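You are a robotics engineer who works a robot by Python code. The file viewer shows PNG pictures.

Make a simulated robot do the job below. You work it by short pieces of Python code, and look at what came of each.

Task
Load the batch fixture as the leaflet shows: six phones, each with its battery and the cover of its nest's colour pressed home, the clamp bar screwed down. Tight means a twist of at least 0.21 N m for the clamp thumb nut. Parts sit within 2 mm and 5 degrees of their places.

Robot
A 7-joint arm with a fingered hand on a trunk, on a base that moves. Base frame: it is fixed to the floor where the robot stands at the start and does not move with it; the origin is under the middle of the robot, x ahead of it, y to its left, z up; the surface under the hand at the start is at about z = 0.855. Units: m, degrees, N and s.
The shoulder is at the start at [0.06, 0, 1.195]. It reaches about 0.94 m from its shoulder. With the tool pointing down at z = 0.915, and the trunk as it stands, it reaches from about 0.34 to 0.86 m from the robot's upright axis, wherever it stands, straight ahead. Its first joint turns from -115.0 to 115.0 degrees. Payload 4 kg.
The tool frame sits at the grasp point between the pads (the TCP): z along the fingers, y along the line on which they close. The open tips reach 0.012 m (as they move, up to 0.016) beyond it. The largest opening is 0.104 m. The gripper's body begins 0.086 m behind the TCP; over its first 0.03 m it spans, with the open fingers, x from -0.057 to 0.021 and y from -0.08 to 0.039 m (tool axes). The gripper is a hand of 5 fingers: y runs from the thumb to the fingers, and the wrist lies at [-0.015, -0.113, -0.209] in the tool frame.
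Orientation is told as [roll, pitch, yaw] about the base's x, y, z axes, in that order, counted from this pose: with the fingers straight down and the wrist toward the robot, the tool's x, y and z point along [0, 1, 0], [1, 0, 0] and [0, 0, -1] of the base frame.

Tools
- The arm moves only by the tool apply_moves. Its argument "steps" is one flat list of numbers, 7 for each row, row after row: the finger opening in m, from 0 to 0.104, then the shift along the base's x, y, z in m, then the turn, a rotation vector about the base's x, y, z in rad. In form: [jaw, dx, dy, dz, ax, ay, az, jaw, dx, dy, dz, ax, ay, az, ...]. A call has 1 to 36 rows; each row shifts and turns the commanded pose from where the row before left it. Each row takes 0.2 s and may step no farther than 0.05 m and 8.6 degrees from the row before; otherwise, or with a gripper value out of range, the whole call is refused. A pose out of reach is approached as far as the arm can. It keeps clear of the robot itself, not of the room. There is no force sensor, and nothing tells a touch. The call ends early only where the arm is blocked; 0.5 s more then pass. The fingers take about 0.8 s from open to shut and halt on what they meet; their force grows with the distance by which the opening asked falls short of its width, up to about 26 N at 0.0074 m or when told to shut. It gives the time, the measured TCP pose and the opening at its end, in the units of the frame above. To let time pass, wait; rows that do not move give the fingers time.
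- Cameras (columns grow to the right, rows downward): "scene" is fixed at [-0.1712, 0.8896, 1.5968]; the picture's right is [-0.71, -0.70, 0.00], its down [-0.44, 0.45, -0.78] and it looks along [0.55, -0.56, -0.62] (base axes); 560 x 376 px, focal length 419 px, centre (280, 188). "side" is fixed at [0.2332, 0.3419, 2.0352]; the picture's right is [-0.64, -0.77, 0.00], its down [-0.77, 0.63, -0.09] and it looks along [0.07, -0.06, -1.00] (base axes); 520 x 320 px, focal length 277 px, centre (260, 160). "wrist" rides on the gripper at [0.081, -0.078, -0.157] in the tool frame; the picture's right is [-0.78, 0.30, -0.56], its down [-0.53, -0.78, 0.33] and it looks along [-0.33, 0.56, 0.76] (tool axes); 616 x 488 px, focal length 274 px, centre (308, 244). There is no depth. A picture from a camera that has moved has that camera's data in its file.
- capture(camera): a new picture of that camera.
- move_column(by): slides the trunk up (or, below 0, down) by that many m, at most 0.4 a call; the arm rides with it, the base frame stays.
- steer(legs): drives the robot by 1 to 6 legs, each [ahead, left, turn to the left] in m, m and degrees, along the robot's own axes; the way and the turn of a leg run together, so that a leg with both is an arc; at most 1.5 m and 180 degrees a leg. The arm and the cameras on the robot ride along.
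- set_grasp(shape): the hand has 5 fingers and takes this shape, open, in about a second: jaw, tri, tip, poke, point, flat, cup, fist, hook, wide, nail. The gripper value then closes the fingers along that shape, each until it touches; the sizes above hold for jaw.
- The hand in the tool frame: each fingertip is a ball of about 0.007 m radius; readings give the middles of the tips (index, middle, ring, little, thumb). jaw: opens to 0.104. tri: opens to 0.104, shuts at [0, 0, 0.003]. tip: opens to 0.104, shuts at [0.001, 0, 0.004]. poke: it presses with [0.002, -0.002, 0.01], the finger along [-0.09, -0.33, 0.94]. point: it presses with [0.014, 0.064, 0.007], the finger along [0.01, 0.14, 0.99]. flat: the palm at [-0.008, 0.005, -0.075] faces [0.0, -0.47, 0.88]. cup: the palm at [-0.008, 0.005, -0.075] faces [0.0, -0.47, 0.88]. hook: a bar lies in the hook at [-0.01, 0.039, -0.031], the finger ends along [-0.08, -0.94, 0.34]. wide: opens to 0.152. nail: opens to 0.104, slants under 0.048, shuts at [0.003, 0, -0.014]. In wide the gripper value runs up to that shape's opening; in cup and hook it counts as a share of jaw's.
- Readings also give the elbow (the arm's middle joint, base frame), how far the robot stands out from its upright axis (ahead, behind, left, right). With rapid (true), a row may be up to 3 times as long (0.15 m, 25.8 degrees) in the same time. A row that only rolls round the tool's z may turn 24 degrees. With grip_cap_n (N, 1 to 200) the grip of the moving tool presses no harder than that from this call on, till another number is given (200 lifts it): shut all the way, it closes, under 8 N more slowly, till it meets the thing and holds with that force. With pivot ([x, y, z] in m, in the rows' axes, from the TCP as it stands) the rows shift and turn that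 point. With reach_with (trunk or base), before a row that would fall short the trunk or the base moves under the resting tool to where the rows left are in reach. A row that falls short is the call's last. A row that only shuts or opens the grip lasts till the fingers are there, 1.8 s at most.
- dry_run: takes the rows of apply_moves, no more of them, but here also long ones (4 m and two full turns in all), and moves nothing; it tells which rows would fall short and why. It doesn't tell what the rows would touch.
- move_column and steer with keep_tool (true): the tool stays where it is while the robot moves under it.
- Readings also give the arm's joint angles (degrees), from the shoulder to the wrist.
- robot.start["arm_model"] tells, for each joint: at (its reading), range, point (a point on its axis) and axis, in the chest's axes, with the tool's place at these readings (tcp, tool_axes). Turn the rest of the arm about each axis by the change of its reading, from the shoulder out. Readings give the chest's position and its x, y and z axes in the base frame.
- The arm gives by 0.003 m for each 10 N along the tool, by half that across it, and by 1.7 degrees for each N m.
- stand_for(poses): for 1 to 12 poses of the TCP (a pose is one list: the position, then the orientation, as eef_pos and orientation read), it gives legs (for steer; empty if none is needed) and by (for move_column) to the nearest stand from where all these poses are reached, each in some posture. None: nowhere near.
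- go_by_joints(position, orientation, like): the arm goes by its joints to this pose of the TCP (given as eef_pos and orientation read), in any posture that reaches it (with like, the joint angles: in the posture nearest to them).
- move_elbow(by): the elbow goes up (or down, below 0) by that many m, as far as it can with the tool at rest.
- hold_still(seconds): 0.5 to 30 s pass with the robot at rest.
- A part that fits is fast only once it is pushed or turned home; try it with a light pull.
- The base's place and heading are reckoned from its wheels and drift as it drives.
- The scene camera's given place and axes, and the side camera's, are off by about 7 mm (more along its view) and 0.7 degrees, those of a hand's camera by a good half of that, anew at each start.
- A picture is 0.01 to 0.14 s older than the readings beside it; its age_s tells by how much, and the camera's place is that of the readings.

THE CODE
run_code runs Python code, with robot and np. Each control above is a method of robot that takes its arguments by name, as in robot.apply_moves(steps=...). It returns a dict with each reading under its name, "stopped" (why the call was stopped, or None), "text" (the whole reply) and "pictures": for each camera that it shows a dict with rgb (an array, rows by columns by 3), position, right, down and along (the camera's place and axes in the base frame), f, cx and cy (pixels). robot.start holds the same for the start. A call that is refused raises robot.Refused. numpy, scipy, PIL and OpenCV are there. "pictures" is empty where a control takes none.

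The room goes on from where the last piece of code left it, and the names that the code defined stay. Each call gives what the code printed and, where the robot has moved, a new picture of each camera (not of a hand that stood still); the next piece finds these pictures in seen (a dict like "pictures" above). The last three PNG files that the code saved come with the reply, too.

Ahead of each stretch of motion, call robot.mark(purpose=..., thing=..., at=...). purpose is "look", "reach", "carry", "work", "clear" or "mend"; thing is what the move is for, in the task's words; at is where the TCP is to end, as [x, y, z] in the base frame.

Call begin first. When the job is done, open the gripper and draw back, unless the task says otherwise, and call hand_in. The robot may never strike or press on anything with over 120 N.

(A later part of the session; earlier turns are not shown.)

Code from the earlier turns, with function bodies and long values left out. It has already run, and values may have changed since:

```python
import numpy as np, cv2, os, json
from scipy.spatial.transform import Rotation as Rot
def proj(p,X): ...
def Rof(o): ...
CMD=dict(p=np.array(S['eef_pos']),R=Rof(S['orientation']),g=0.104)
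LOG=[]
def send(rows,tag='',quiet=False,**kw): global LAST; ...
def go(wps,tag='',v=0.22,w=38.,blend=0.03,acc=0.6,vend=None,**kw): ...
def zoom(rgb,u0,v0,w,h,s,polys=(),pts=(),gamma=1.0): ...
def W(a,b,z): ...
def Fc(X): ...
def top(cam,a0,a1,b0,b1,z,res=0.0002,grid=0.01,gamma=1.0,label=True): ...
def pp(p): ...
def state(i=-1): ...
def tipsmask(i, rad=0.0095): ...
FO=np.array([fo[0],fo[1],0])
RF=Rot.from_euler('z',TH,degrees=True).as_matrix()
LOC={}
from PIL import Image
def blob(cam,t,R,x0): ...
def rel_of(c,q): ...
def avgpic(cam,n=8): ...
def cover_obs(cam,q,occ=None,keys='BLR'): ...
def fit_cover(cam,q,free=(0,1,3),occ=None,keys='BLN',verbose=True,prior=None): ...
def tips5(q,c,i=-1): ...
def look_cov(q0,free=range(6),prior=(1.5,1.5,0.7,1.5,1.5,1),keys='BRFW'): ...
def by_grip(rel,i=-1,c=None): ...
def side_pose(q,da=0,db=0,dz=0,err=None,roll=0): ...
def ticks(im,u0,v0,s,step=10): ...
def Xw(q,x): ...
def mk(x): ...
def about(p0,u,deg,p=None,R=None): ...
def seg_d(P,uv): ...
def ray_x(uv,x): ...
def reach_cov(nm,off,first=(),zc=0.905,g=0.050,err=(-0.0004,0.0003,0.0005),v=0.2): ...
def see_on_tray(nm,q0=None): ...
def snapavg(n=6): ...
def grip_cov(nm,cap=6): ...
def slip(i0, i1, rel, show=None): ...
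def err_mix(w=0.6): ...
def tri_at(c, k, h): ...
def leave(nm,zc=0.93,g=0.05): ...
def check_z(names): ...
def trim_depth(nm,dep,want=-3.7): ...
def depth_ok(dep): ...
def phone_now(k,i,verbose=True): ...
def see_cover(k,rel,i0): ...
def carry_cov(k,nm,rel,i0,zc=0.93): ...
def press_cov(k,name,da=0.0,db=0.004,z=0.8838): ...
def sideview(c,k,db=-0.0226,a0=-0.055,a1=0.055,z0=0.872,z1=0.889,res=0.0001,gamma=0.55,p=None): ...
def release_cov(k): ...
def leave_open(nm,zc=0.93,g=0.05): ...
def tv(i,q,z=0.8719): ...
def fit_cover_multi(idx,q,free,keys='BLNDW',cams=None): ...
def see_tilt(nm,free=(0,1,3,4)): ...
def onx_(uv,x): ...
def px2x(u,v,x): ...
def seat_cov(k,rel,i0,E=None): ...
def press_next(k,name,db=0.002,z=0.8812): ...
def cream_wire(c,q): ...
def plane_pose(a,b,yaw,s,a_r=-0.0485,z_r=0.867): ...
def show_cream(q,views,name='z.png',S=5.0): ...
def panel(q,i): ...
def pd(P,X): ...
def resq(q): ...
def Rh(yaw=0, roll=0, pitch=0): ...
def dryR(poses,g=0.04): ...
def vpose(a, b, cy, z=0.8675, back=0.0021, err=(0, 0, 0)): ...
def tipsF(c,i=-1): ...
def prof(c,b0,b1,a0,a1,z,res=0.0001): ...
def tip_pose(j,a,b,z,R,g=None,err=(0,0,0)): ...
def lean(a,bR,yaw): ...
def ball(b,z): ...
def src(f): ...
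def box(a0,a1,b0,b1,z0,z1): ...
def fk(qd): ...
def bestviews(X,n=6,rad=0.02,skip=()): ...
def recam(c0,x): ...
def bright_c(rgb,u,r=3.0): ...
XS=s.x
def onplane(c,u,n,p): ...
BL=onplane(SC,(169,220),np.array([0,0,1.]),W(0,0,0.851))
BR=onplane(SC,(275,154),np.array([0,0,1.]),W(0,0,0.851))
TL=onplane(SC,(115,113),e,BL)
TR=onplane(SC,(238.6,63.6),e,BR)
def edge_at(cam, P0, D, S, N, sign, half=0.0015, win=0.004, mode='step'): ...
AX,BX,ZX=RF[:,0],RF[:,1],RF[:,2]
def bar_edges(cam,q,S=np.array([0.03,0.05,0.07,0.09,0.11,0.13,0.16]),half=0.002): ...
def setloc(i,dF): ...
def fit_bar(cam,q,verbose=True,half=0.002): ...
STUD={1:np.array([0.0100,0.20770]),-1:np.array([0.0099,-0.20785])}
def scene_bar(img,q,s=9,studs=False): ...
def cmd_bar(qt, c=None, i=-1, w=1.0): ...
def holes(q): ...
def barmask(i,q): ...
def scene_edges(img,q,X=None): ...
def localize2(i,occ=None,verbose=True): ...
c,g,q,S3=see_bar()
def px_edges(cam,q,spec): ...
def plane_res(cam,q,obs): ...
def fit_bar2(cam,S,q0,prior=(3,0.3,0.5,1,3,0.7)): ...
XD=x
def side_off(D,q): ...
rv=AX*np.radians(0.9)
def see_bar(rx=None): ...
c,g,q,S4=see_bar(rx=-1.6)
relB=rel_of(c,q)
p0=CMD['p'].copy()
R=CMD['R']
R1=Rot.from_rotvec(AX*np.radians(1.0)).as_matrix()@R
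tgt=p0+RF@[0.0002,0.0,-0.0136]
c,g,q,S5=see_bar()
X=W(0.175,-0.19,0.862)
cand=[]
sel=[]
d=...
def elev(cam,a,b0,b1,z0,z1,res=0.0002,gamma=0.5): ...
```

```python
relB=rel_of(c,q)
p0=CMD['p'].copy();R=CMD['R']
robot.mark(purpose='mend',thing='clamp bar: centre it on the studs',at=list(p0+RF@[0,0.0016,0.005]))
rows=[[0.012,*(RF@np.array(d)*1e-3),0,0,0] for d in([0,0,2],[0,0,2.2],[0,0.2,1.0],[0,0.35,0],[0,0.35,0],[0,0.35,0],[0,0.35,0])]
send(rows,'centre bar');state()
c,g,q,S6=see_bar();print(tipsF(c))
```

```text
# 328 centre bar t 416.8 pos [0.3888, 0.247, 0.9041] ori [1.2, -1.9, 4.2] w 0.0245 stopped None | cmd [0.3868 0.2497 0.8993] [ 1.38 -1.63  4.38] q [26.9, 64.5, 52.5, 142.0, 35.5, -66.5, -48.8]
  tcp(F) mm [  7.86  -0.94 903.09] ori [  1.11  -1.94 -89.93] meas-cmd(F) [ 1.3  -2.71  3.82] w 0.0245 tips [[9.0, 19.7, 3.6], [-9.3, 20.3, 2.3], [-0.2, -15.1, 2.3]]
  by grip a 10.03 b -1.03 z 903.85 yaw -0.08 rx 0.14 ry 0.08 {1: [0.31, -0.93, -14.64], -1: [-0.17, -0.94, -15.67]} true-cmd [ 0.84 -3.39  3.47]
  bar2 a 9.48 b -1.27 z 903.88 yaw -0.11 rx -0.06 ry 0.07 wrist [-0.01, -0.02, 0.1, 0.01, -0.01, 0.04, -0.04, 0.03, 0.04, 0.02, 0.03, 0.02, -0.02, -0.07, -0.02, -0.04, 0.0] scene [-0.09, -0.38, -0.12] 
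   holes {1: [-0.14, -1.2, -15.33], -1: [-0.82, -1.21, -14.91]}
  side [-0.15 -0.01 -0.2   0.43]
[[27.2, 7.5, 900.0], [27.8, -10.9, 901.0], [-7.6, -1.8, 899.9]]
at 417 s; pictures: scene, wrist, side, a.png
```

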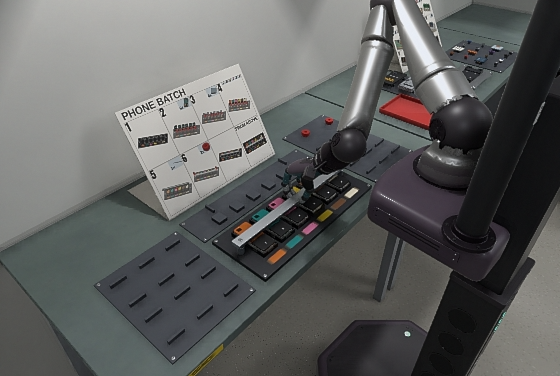

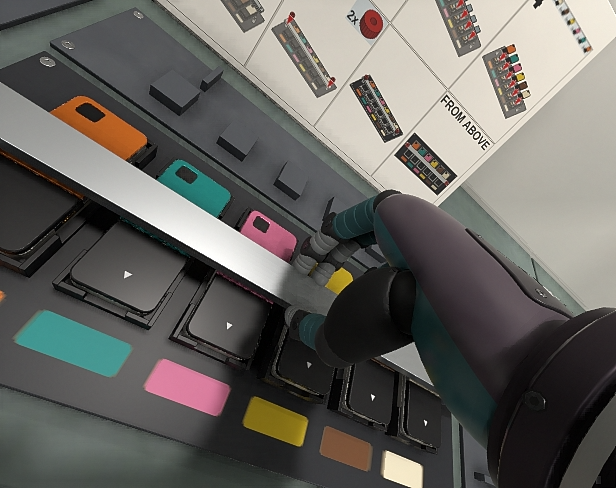

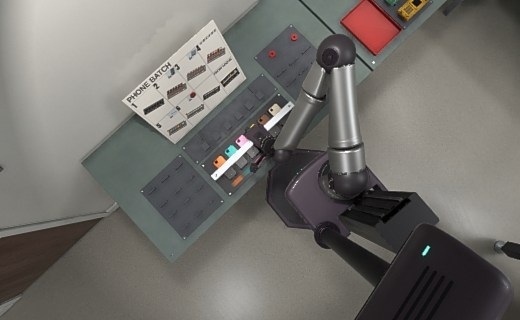

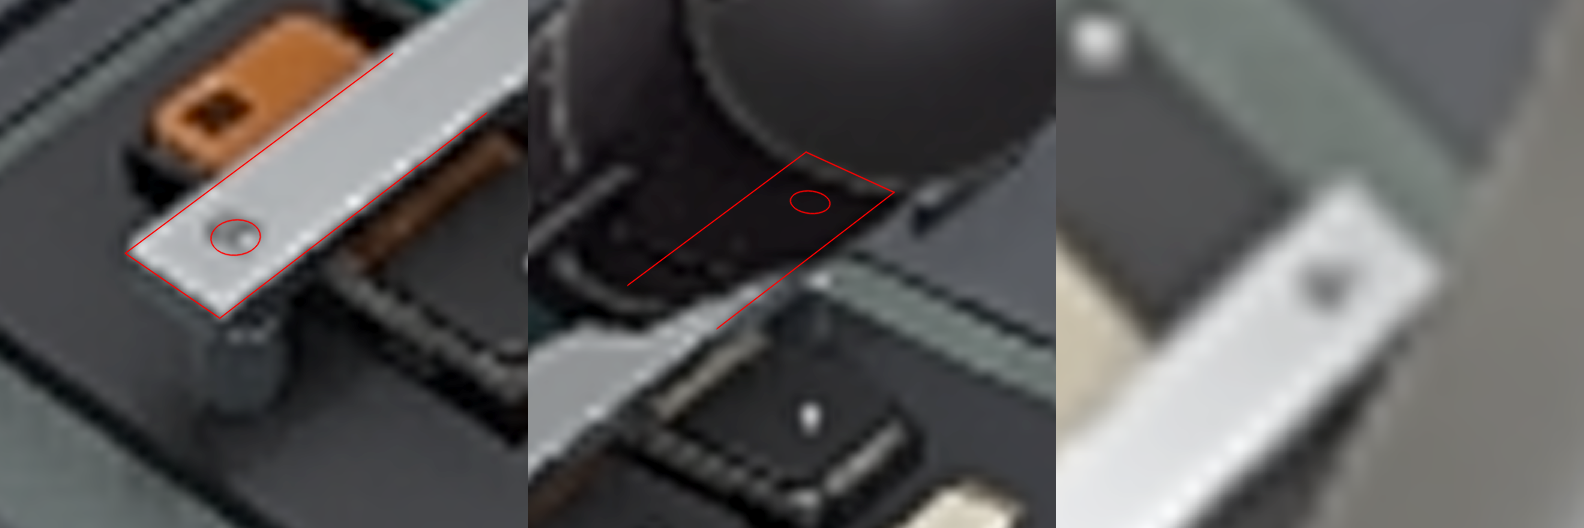

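```python
rows=[[0.012,*(RF@np.array(d)*1e-3),0,0,0] for d in([0,-0.3,1.5],[0.1,-0.4,1.5],[0,-0.3,0.8])]
send(rows,'unload bar');state()
c,g,q,S7=see_bar();print(tipsF(c))
```

```text
# 330 unload bar t 417.6 pos [0.3862, 0.2472, 0.9042] ori [1.1, -1.9, 4.1] w 0.0241 stopped None | cmd [0.387  0.2487 0.9031] [ 1.38 -1.63  4.38] q [27.6, 65.0, 53.0, 142.1, 35.5, -66.8, -49.5]
  tcp(F) mm [  7.05  -0.75 903.85] ori [  1.06  -1.89 -90.  ] meas-cmd(F) [ 0.39 -1.52  0.79] w 0.0241 tips [[9.0, 19.7, 3.6], [-9.3, 20.3, 2.3], [-0.2, -15.1, 2.3]]
  by grip a 9.92 b -1.17 z 904.53 yaw -0.06 rx 0.10 ry 0.16 {1: [0.11, -1.08, -14.1], -1: [-0.22, -1.08, -14.84]} true-cmd [ 0.63 -2.53  0.36]
  bar2 a 9.20 b -1.36 z 904.37 yaw -0.17 rx -0.21 ry 0.41 wrist [-0.06, -0.03, 0.08, 0.01, 0.0, 0.06, -0.04, 0.02, 0.04, 0.03, 0.02, 0.02, -0.01, -0.08, -0.02, 0.01, -0.03] scene [-0.08, -0.23, -0.18] 
   holes {1: [-0.28, -1.32, -15.38], -1: [-1.37, -1.32, -13.87]}
  side [-0.03  0.15  0.12  0.74]
[[27.1, 7.3, 900.7], [27.7, -11.0, 901.6], [-7.7, -1.9, 900.6]]
at 418 s; pictures: scene, wrist, side, a.png
```

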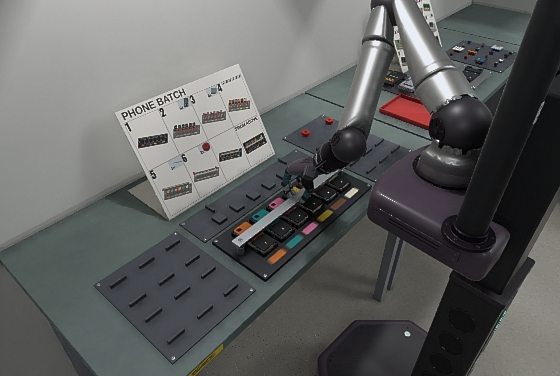

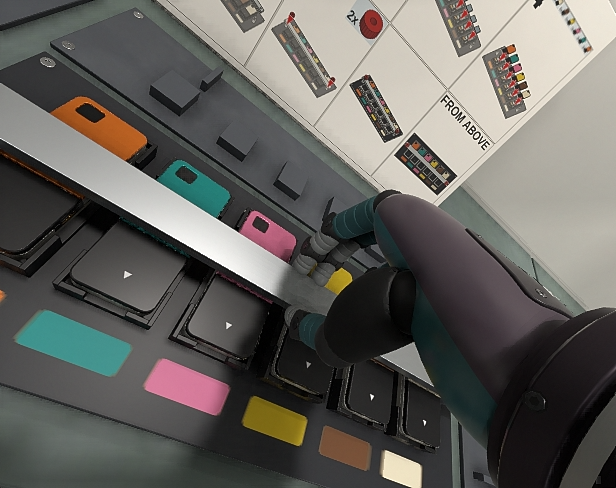

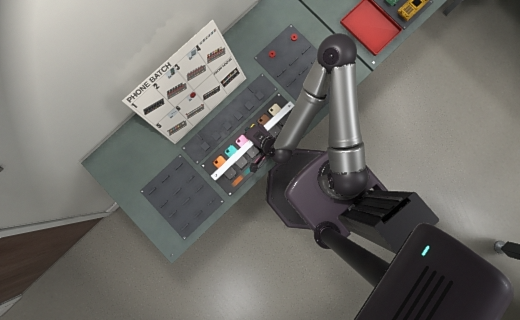

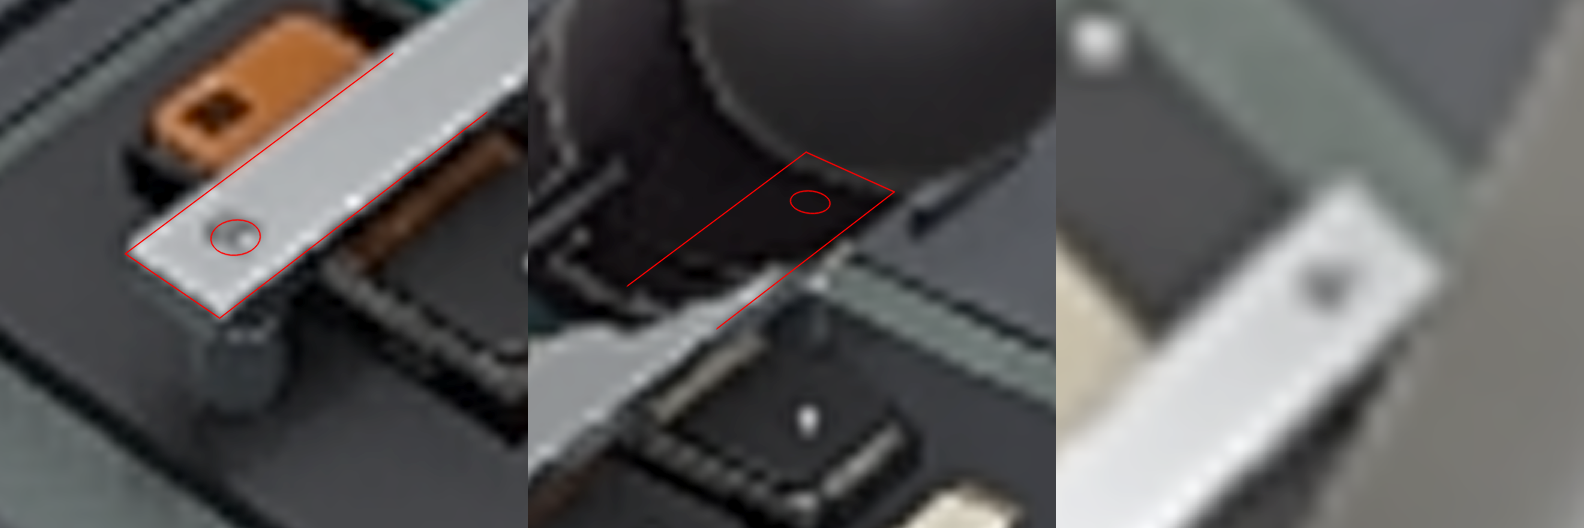

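```python
relB=rel_of(c,np.r_[0.0097,-0.0012,0.9042,-0.05,0,0.2])
rows=[[0.012,*(RF@np.array(d)*1e-3),0,0,0] for d in([0.1,0.1,1.0],[0.1,0.2,1.0])]
send(rows,'free bar');state()
c,g,q,S8=see_bar();print(tipsF(c))
print([np.abs(S['rgb'][228:250,225:255].astype(float)-S5['rgb'][228:250,225:255]).mean().round(2) for S in(S3,S4,S6,S7,S8)])
```

```text
# 332 free bar t 418.4 pos [0.3868, 0.248, 0.9042] ori [1.1, -1.8, 4.1] w 0.024 stopped None | cmd [0.3871 0.249  0.9051] [ 1.38 -1.63  4.38] q [27.5, 64.9, 53.2, 142.0, 35.8, -66.7, -49.6]
  tcp(F) mm [  7.11   0.38 904.2 ] ori [  1.09  -1.79 -89.95] meas-cmd(F) [ 0.25 -0.68 -0.87] w 0.024 tips [[9.0, 19.7, 3.6], [-9.3, 20.3, 2.3], [-0.2, -15.1, 2.3]]
  by grip a 9.79 b 0.15 z 904.81 yaw 0.02 rx 0.07 ry 0.30 {1: [-0.35, 0.24, -13.92], -1: [-0.08, 0.23, -14.46]} true-cmd [ 0.52 -1.49 -1.03]
  bar2 a 9.40 b 0.05 z 904.58 yaw -0.16 rx -0.21 ry 0.73 wrist [-0.04, -0.05, 0.05, 0.01, 0.01, 0.05, -0.02, 0.02, 0.03, 0.03, 0.02, 0.02, -0.01, -0.08, -0.02, -0.0, -0.0] scene [-0.04, -0.11, -0.11] 
   holes {1: [-0.15, 0.09, -15.17], -1: [-1.21, 0.09, -13.68]}
  side [-0.08  0.13  0.08  0.67]
[[27.2, 8.7, 901.3], [27.8, -9.6, 902.2], [-7.6, -0.6, 901.2]]
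[np.float64(5.53), np.float64(4.01), np.float64(0.52), np.float64(1.13), np.float64(4.82)]
at 418 s; pictures: scene, wrist, side, a.png
```

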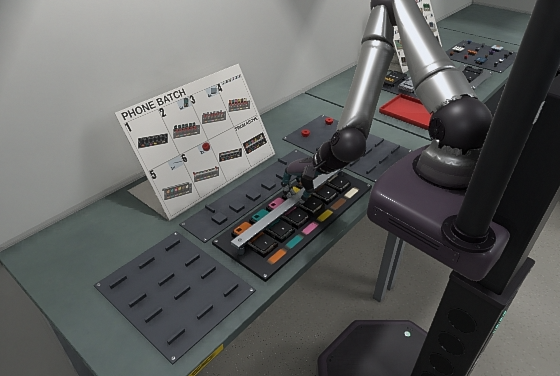

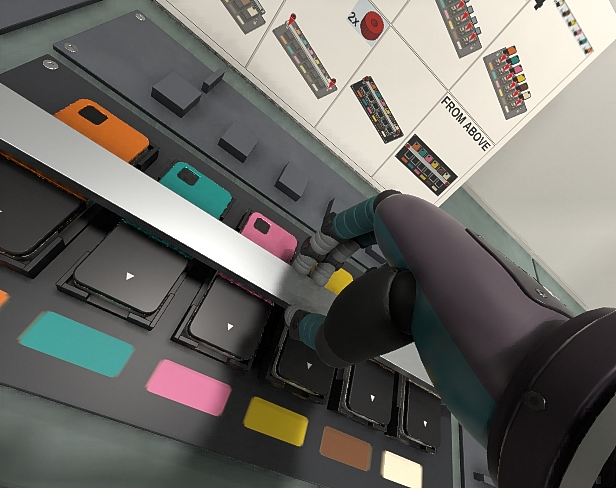

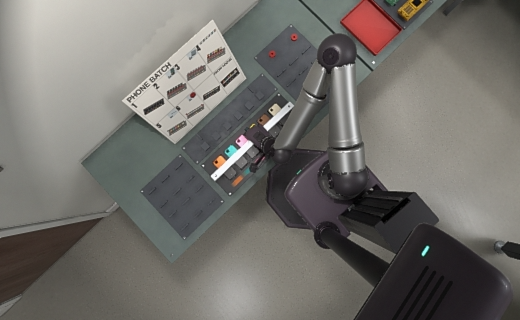

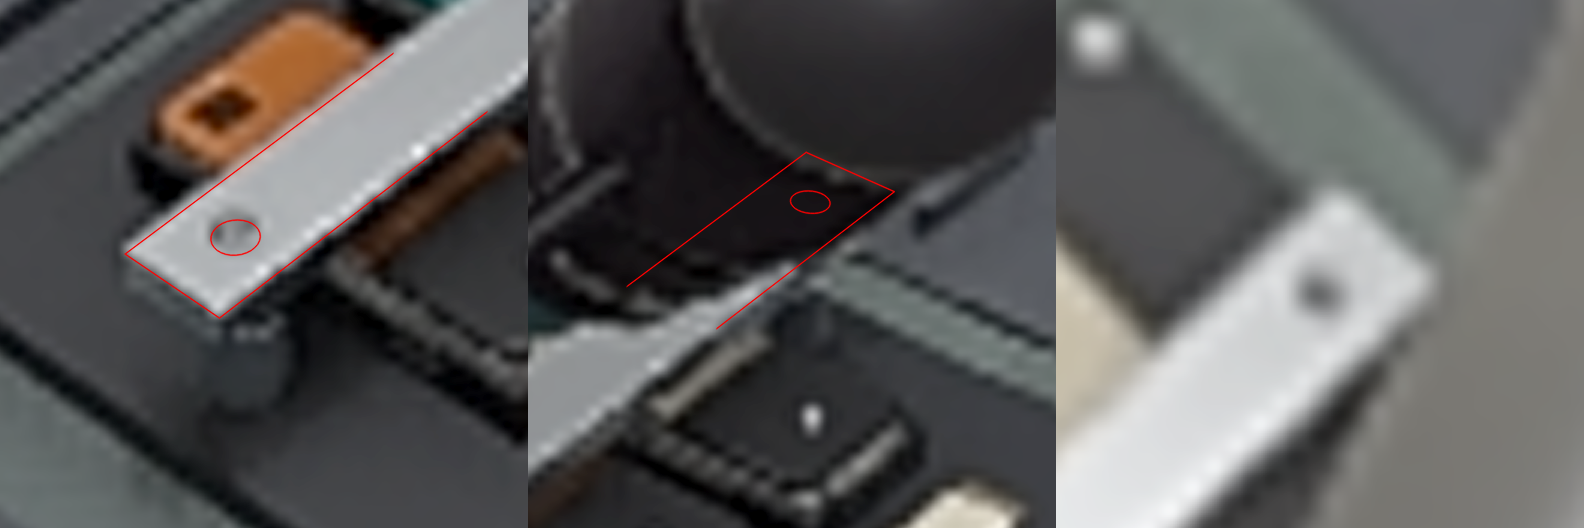

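```python
relB=rel_of(c,np.r_[0.0096,0.0001,0.9046,-0.08,-0.08,0.5])
robot.mark(purpose='carry',thing='clamp bar',at=list(CMD['p']+[0,0,-0.011]))
rows=[[0.012,*(RF@np.array(d)*1e-3),0,0,0] for d in([0.1,0,-1.0],[0.1,0,-1.5],[0,0,-1.5],[0,0,-1.5],[0,0,-0.7])]
send(rows,'bar down');state()
c,g,q,S9=see_bar();print(tipsF(c))
print([np.abs(S['rgb'][228:250,225:255].astype(float)-S9['rgb'][228:250,225:255]).mean().round(2) for S in(S5,S8)])
```

```text
# 334 bar down t 419.7 pos [0.3873, 0.2476, 0.9044] ori [1.1, -2.0, 4.2] w 0.0239 stopped None | cmd [0.3873 0.249  0.8989] [ 1.38 -1.63  4.38] q [27.4, 65.2, 52.8, 141.9, 35.2, -66.8, -49.4]
  tcp(F) mm [  7.29   0.16 903.96] ori [  1.05  -1.97 -89.88] meas-cmd(F) [ 0.23 -0.91  5.1 ] w 0.0239 tips [[9.0, 19.7, 3.6], [-9.3, 20.3, 2.3], [-0.2, -15.1, 2.3]]
  by grip a 9.61 b -0.30 z 903.54 yaw -0.04 rx -0.05 ry 0.29 {1: [-0.29, -0.23, -15.64], -1: [-0.49, -0.24, -15.28]} true-cmd [ 0.33 -1.88  4.1 ]
  bar2 a 9.58 b -0.35 z 903.67 yaw -0.14 rx -0.13 ry -0.10 wrist [-0.02, -0.02, 0.07, 0.01, 0.01, 0.04, -0.04, 0.04, 0.04, 0.02, 0.01, 0.01, -0.03, -0.09, -0.02, -0.01, -0.02] scene [-0.02, -0.27, 0.01] 
   holes {1: [0.09, -0.29, -15.79], -1: [-0.8, -0.3, -14.87]}
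  side [-0.28 -0.09 -0.21  0.43]
[[27.2, 8.3, 900.3], [27.8, -10.0, 901.2], [-7.6, -1.0, 900.1]]
[np.float64(2.43), np.float64(3.22)]
at 420 s; pictures: scene, wrist, side, a.png
```

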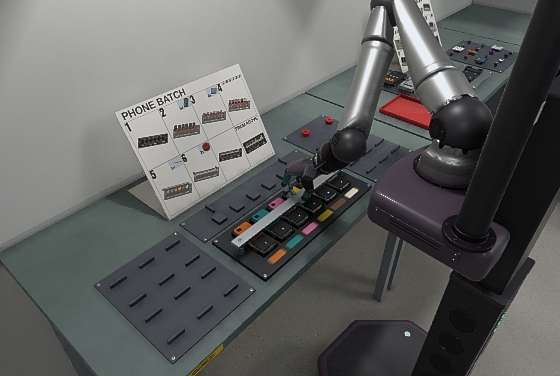

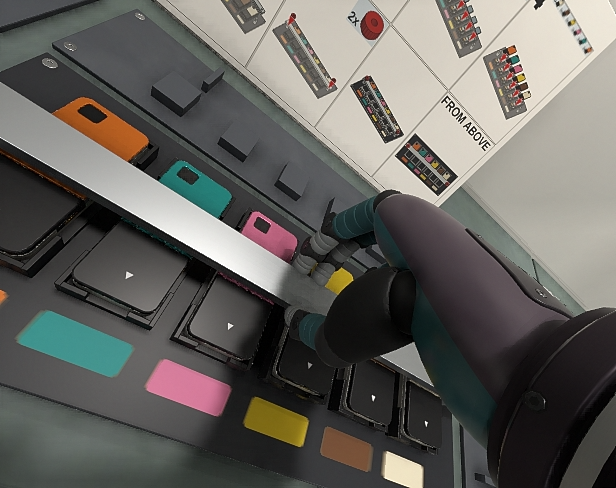

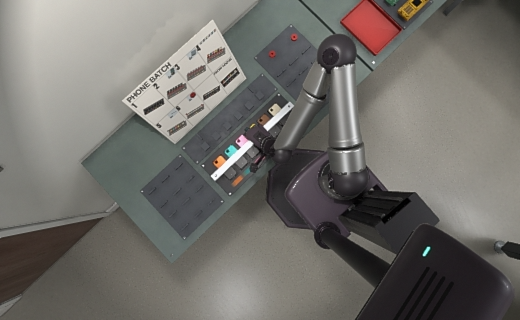

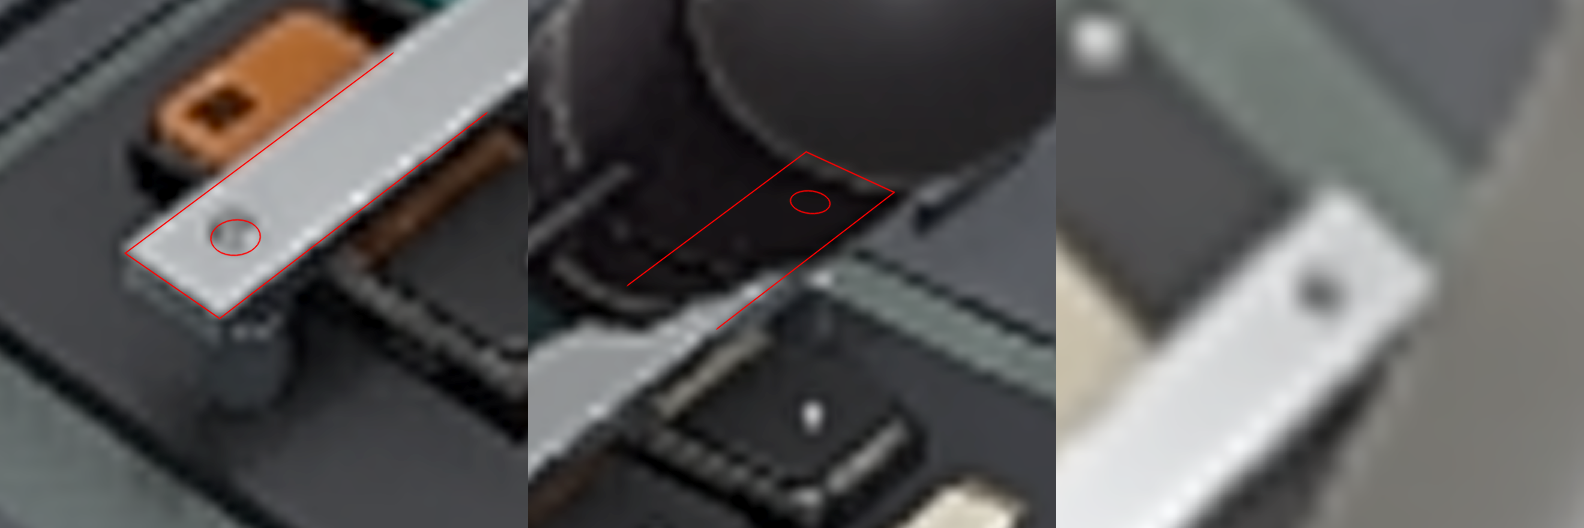

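```python
eb=(BR-BL)/np.linalg.norm(BR-BL);eu=((TL-BL)+(TR-BR))/2;eu-=eb*(eu@eb);eu/=np.linalg.norm(eu)
def leaf(cam,x0,x1,y0,y1,res=0.00007,gamma=1.0):
    Y,X=np.meshgrid(y1-(np.arange(round((y1-y0)/res))+.5)*res,x0+(np.arange(round((x1-x0)/res))+.5)*res,indexing='ij')
    uv=proj(cam,BL+X[...,None]*eb+Y[...,None]*eu).astype(np.float32);im=cv2.remap(cam['rgb'],uv[...,0]-.5,uv[...,1]-.5,cv2.INTER_LANCZOS4)
    return (255*(im/255.)**gamma).astype(np.uint8)
Image.fromarray(np.vstack([leaf(LOC[i],0.105,0.215,0.035,0.09,res=0.000065) for i in(315,317)])).save('a.png')
Image.fromarray(np.vstack([leaf(LOC[319],0.0,0.42,0.02,0.15,res=0.00023)])).save('b.png')
```

```text
at 420 s; pictures: a.png, b.png
```

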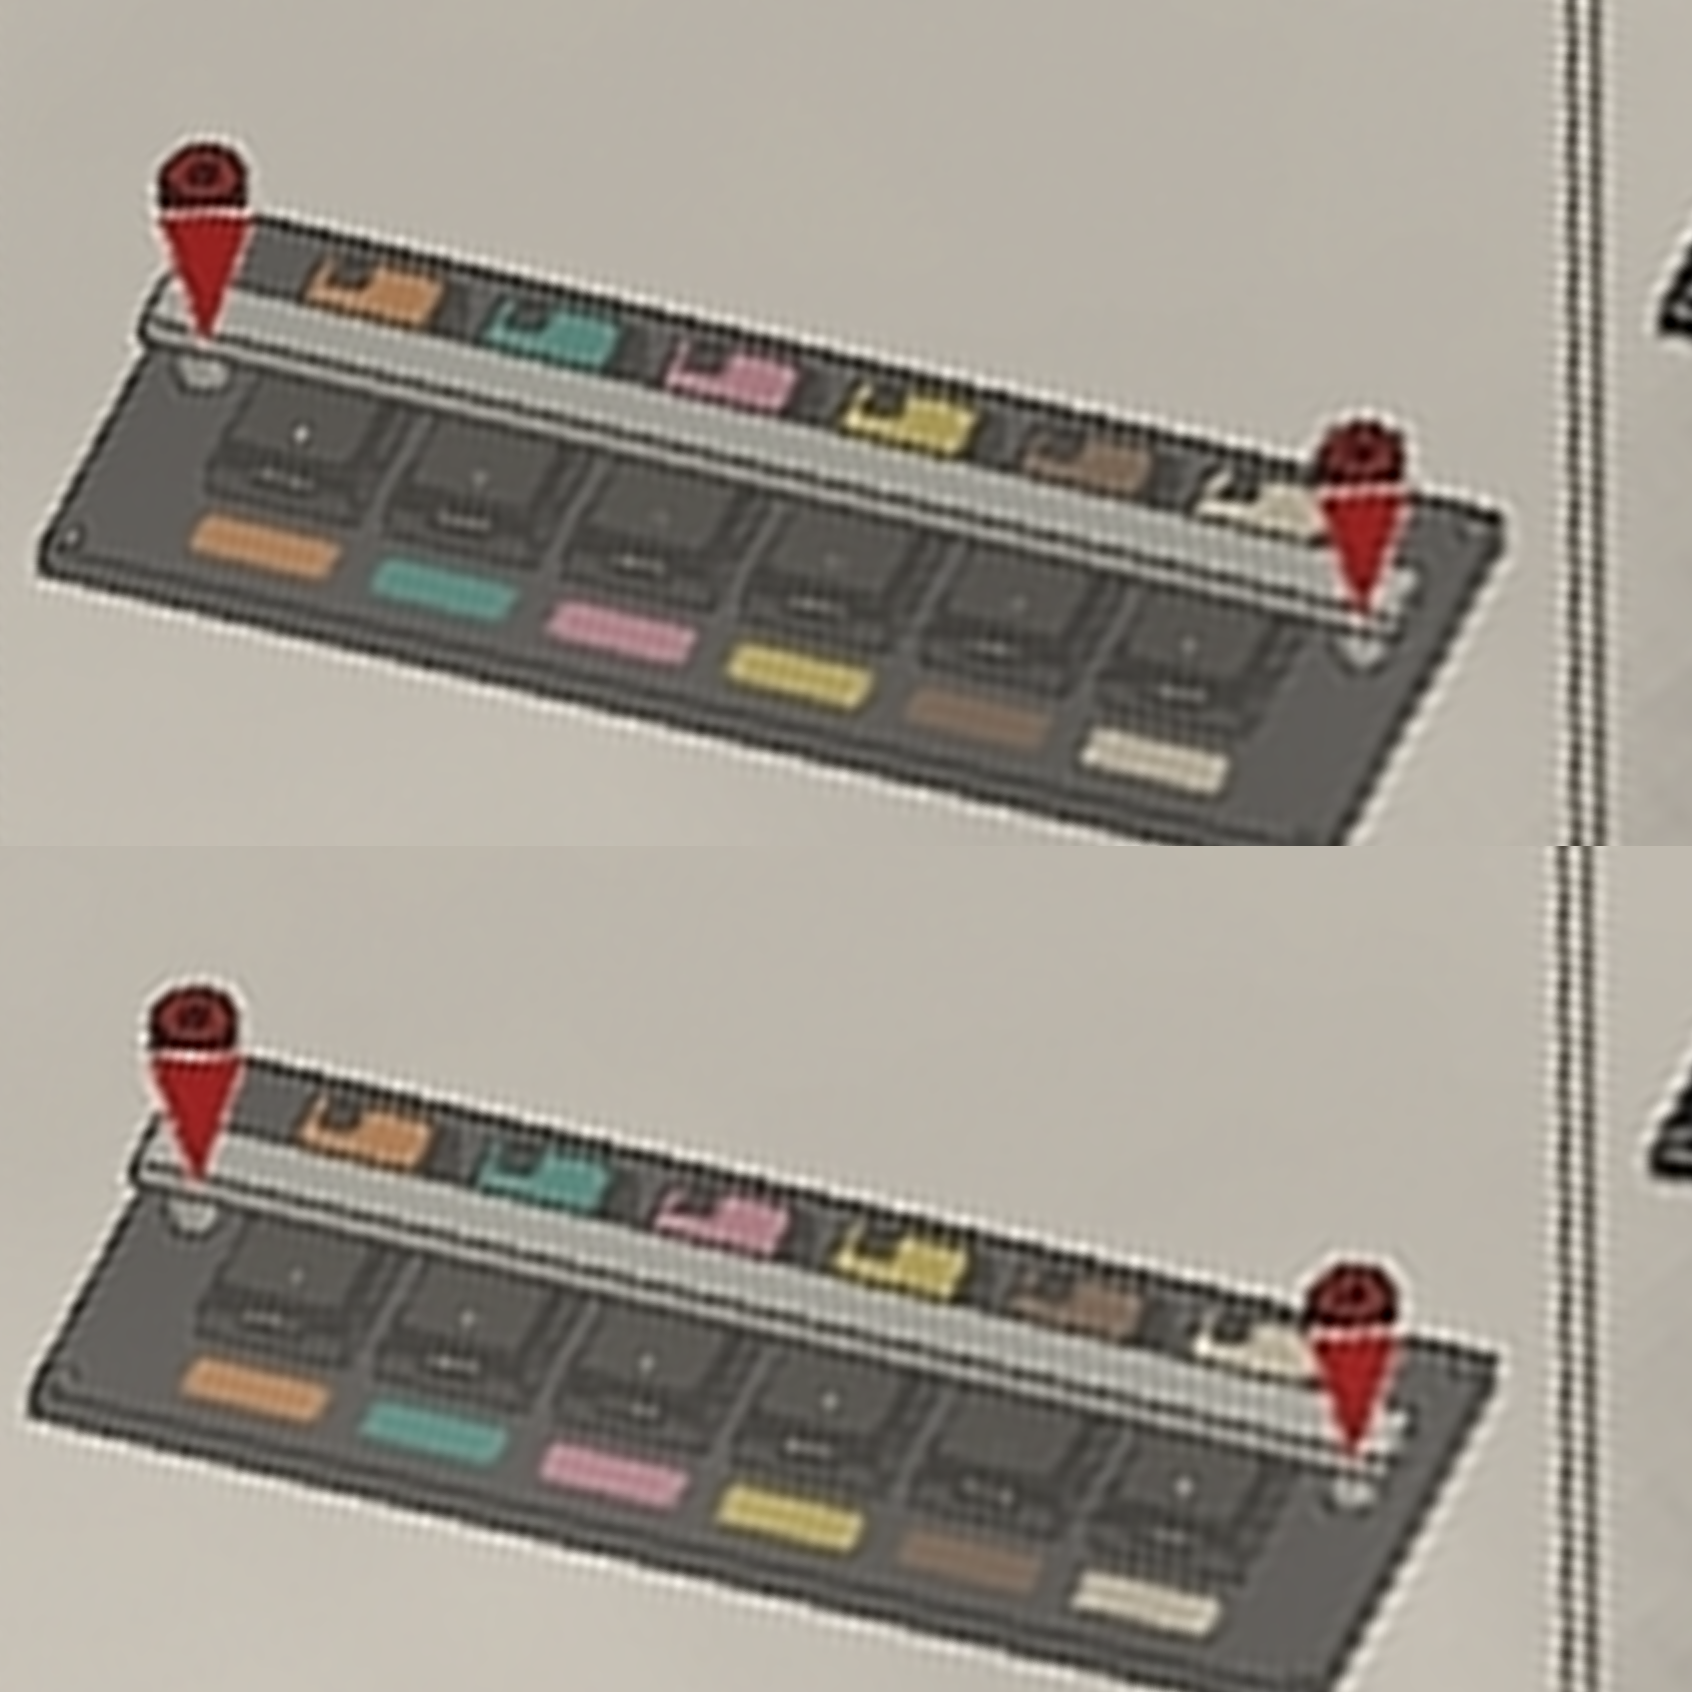

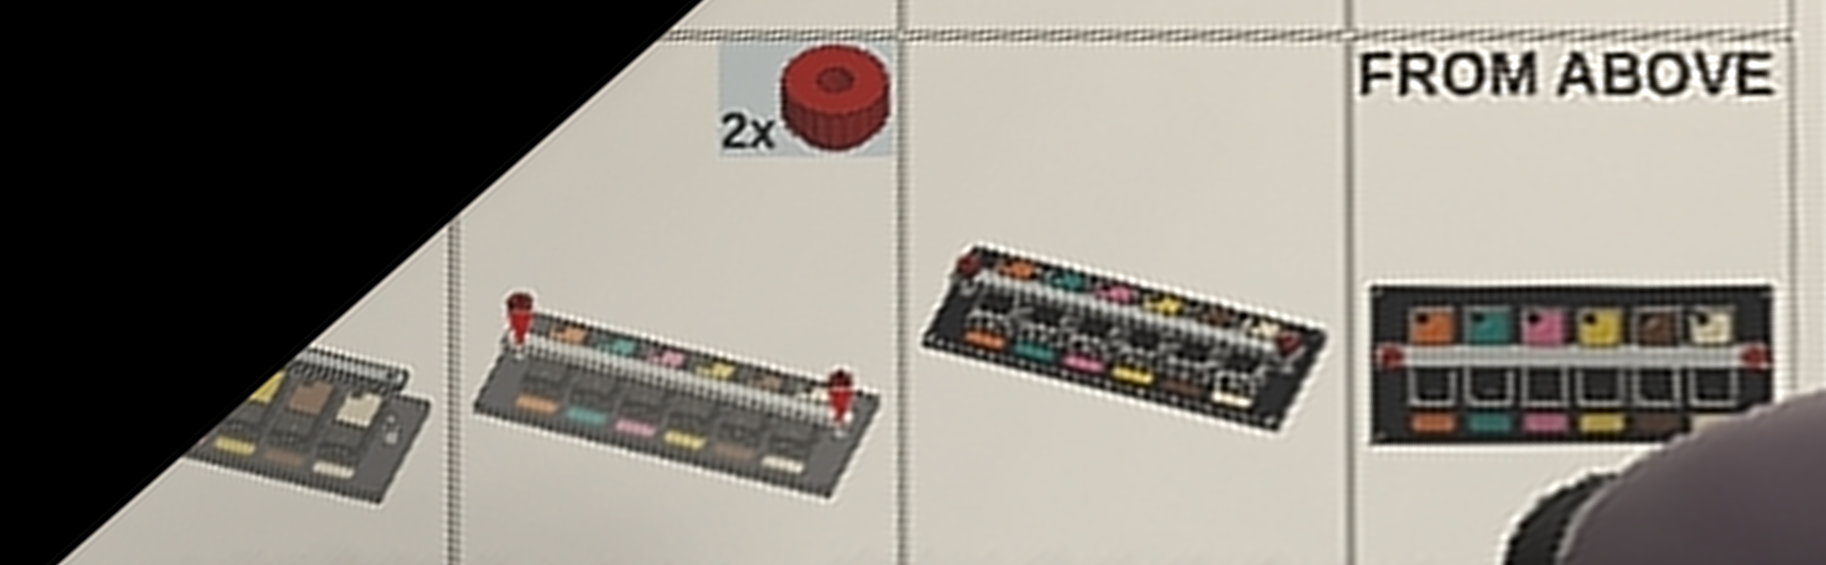

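```python
D9=avgpic('side',12)
robot.mark(purpose='mend',thing='clamp bar: let it settle on the studs',at=list(CMD['p']+[0,0,0.004]))
send([[0.012,*(RF@[0,-0.0003,0.002]),0,0,0],[0.012,*(RF@[0,-0.0003,0.002]),0,0,0],[0.012,0,0,0,0,0,0],[0.026,0,0,0,0,0,0],[0.037,0,0,0,0,0,0]],'let go of bar');state()
i=snapavg(6);c=localize2(i,barmask(i,q));S10=avgpic('scene',8);D10=avgpic('side',12)
print(scene_edges(S9,q),scene_edges(S10,q))
Image.fromarray(np.vstack([np.hstack([scene_bar(S,q,s=6),zoom(D['rgb'],277,93,24,24,22,gamma=0.8)]) for S,D in((S9,D9),(S10,D10))])).save('a.png')
```

```text
# 336 let go of bar t 421.7 pos [0.3876, 0.2472, 0.9042] ori [1.0, -1.8, 4.2] w 0.0383 stopped None | cmd [0.3874 0.2484 0.9029] [ 1.38 -1.63  4.38] q [27.4, 65.0, 52.8, 141.9, 35.4, -66.6, -49.4]
  tcp(F) mm [  7.63  -0.25 903.9 ] ori [  1.02  -1.84 -89.93] meas-cmd(F) [ 0.57 -0.71  1.04] w 0.0383 tips [[8.2, 26.2, 3.6], [-9.5, 25.6, 3.6], [0.4, -26.9, 3.2]]
  loc2 337 {'L2': [0.0, -0.0], 'L3': [-0.2, -0.0], 'L4': [-0.3, 0.0], 'bt_fl': [0.1, -0.0], 'bt_nl': [-0.2, -0.1], 'fx_fl': [-0.0, 0.1], 't1': [0.4, -0.1], 't2': [0.1, 0.2], 't4': [-0.0, 0.1], 't5': [0.2, -0.1]} shift(F) [-0.07 -0.9  -1.05] [ 0.18 -0.07  0.06] true-cmd(F) [ 0.51 -1.62 -0.01]
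[-0.53  1.18  0.31] [ 5.3  -5.17 -5.45]
at 422 s; pictures: scene, wrist, side, a.png
```

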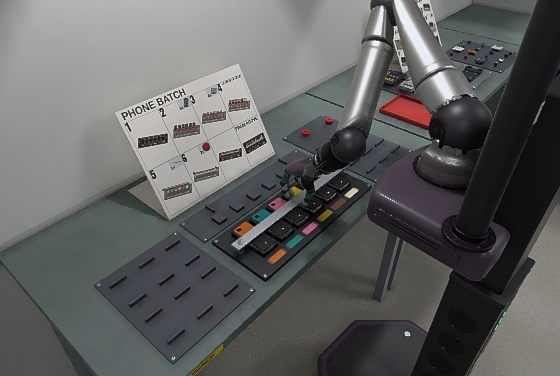

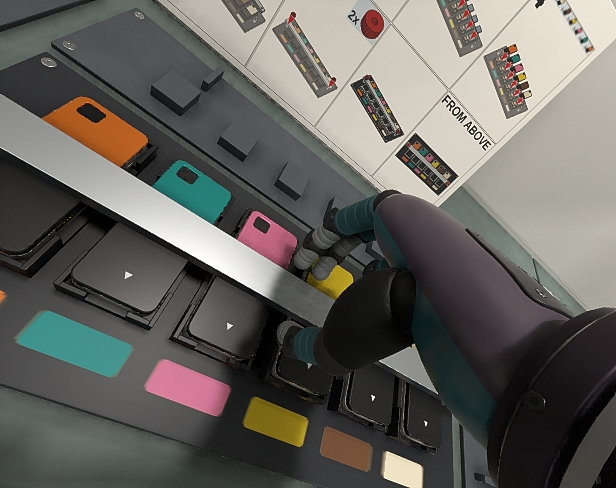

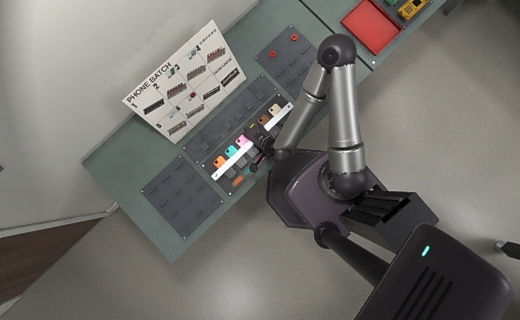

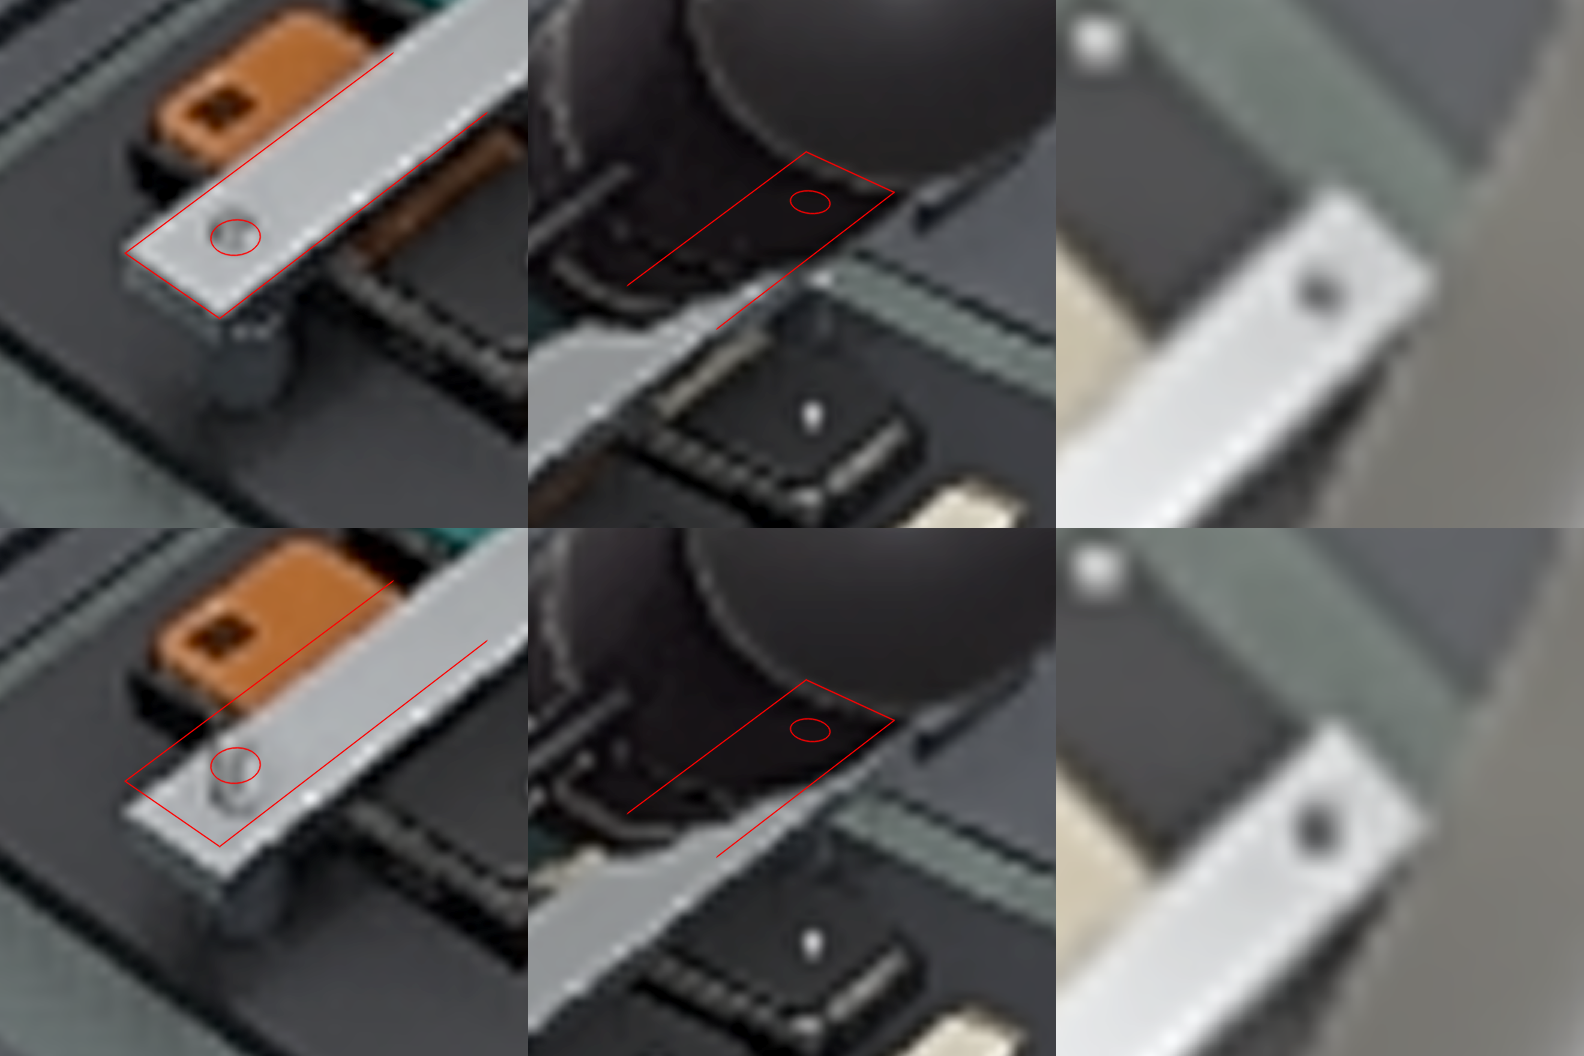

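```python
q0=np.array([0.0099,0.0,0.895,0,0,0]);c=localize2(i,barmask(i,q0),verbose=False)
q=fit_bar2(c,S10,q0,prior=(1,0.7,3,0.4,2,0.3));print(np.array(side_off(D10,q))[:,1]);QBAR=q.copy()
NUT={1:np.array([0.232,-0.326]),2:np.array([0.221,-0.449])}
for k in NUT:
    vs=bestviews(W(*NUT[k],0.873),8,0.016);print(k,vs,[(Fc(np.array(LOC[j]['position']))*1e3).round(0).tolist() for j in vs])
    ims=[top(LOC[j],NUT[k][0]-0.04,NUT[k][0]+0.025,NUT[k][1]-0.03,NUT[k][1]+0.03,0.873,res=0.00018,grid=0.005,gamma=0.7,label=False) for j in vs[:4]]+[top(recam(S10,XS),NUT[k][0]-0.04,NUT[k][0]+0.025,NUT[k][1]-0.03,NUT[k][1]+0.03,0.873,res=0.00018,grid=0.005,gamma=0.7,label=False),top(recam(D10,XD),NUT[k][0]-0.04,NUT[k][0]+0.025,NUT[k][1]-0.03,NUT[k][1]+0.03,0.873,res=0.00018,grid=0.005,gamma=0.7,label=False)]
    Image.fromarray(np.hstack(ims)).save('n%d.png'%k)
```

```text
bar2 a 9.99 b -0.37 z 893.85 yaw -0.09 rx -0.09 ry 0.07 wrist [-0.01, -0.03, 0.06, 0.01, -0.01, 0.06, -0.07, 0.03, 0.03, 0.04, 0.03, 0.01, -0.02, -0.08, -0.02, 0.01, -0.03] scene [-0.03, -0.07, 0.01] 
   holes {1: [0.3, -0.3, -25.47], -1: [-0.24, -0.31, -24.83]}
[-0.07  0.15  0.21  0.37]
1 [167, 148, 154, 152, 156] [[40.0, -379.0, 1027.0], [-78.0, -239.0, 1038.0], [-92.0, -306.0, 1036.0], [-82.0, -242.0, 1011.0], [-92.0, -306.0, 1076.0]]
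2 [280, 156, 148, 152, 272, 270] [[-94.0, -307.0, 1051.0], [-92.0, -306.0, 1076.0], [-78.0, -239.0, 1038.0], [-82.0, -242.0, 1011.0], [-136.0, -256.0, 1015.0], [-136.0, -233.0, 1017.0]]
at 422 s; pictures: n1.png, n2.png
```

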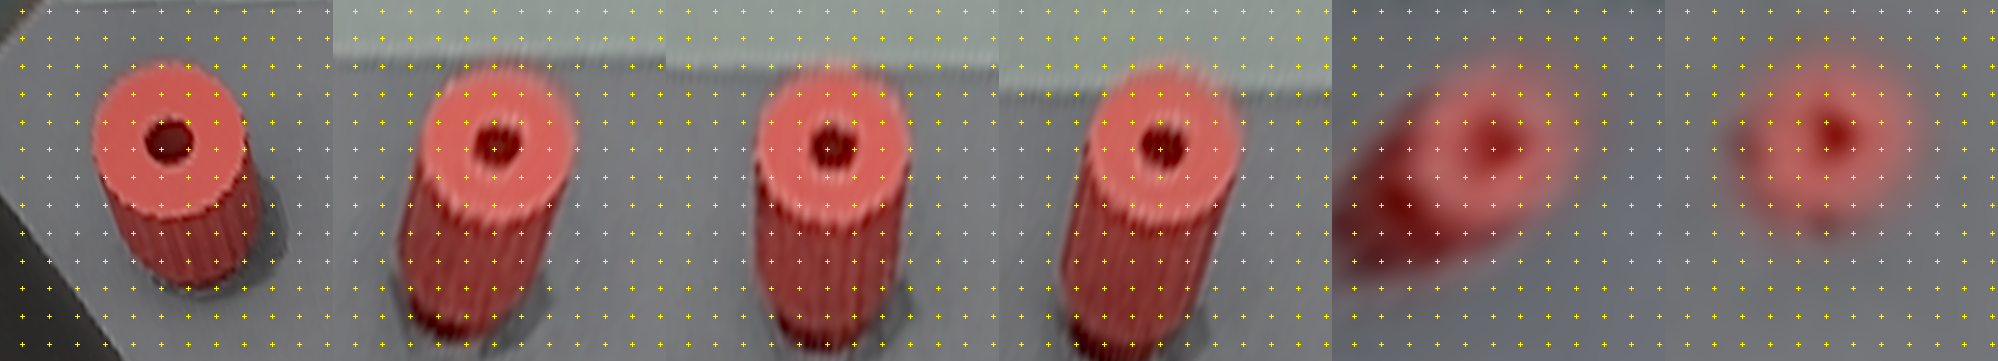

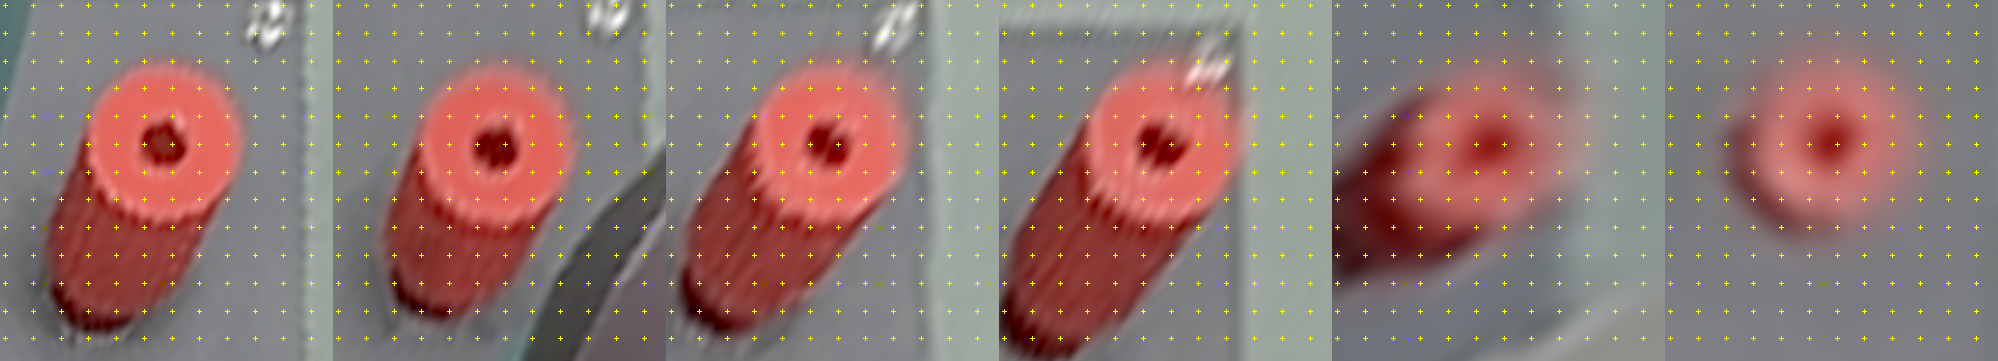

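```python
NUT={1:np.array([0.2314,-0.3262]),2:np.array([0.2210,-0.4486])}
def Ry(y): return Rof([0,0,y])
def dry_seq(seq,g=0.03):
    # seq: list of (pos, yaw); yaw is unwrapped
    p=CMD['p'];R=CMD['R'];rows=[];y0=None
    for X,y in seq:
        if y0 is None: rv=Rot.from_matrix(Ry(y)@R.T).as_rotvec()
        else: rv=np.array([0,0,np.radians(y-y0)])
        rows+=[g,*(X-p),*rv];p=X;y0=y
    return robot.dry_run(steps=[float(x) for x in rows])['text']
for sg,k in((-1,1),(1,1),(-1,2),(1,2)):
    for Y in(95,125):
        S_=W(*STUD[sg],0.9115);seq=[(W(*NUT[k],0.93),Y),(W(*NUT[k],0.872),Y),(W(*STUD[sg],0.94),Y),(S_,Y)]+[(S_,Y-30*j) for j in range(1,16)]
        print(sg,k,Y,dry_seq(seq).split('\nfingertips')[0][:600]);print()
```

```text
-1 1 95 every row is in reach

-1 1 125 every row is in reach

1 1 95 would fall short: row 18, 19 (row 18: joint 5, 7 at its end (1 is at the shoulder); short by 0.001 m and 25.0 degrees; another posture of the arm reaches the last pose; with reach_with the robot looks for a place from which the rows are in reach)

1 1 125 would fall short: row 19 (row 19: joint 5, 7 at its end (1 is at the shoulder); short by 0.001 m and 25.0 degrees; another posture of the arm reaches the last pose; with reach_with the robot looks for a place from which the rows are in reach)

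-1 2 95 would fall short: row 1, 2 (row 1: joint 4 at its end (1 is at the shoulder); short by 0.015 m and 3.0 degrees; another posture of the arm reaches the last pose; with reach_with the robot looks for a place from which the rows are in reach)

-1 2 125 would fall short: row 1, 2, 3 (row 1: joint 6 at its end (1 is at the shoulder); short by 0.044 m and 11.0 degrees; another posture of the arm reaches the last pose; with reach_with the robot looks for a place from which the rows are in reach)

1 2 95 would fall short: row 1, 2, 18, 19 (row 1: joint 4 at its end (1 is at the shoulder); short by 0.015 m and 3.0 degrees; another posture of the arm reaches the last pose; with reach_with the robot looks for a place from which the rows are in reach)

1 2 125 would fall short: row 1, 2, 3, 19 (row 1: joint 6 at its end (1 is at the shoulder); short by 0.044 m and 11.0 degrees; another posture of the arm reaches the last pose; with reach_with the robot looks for a place from which the rows are in reach)
at 422 s; pictures: scene, wrist, side
```

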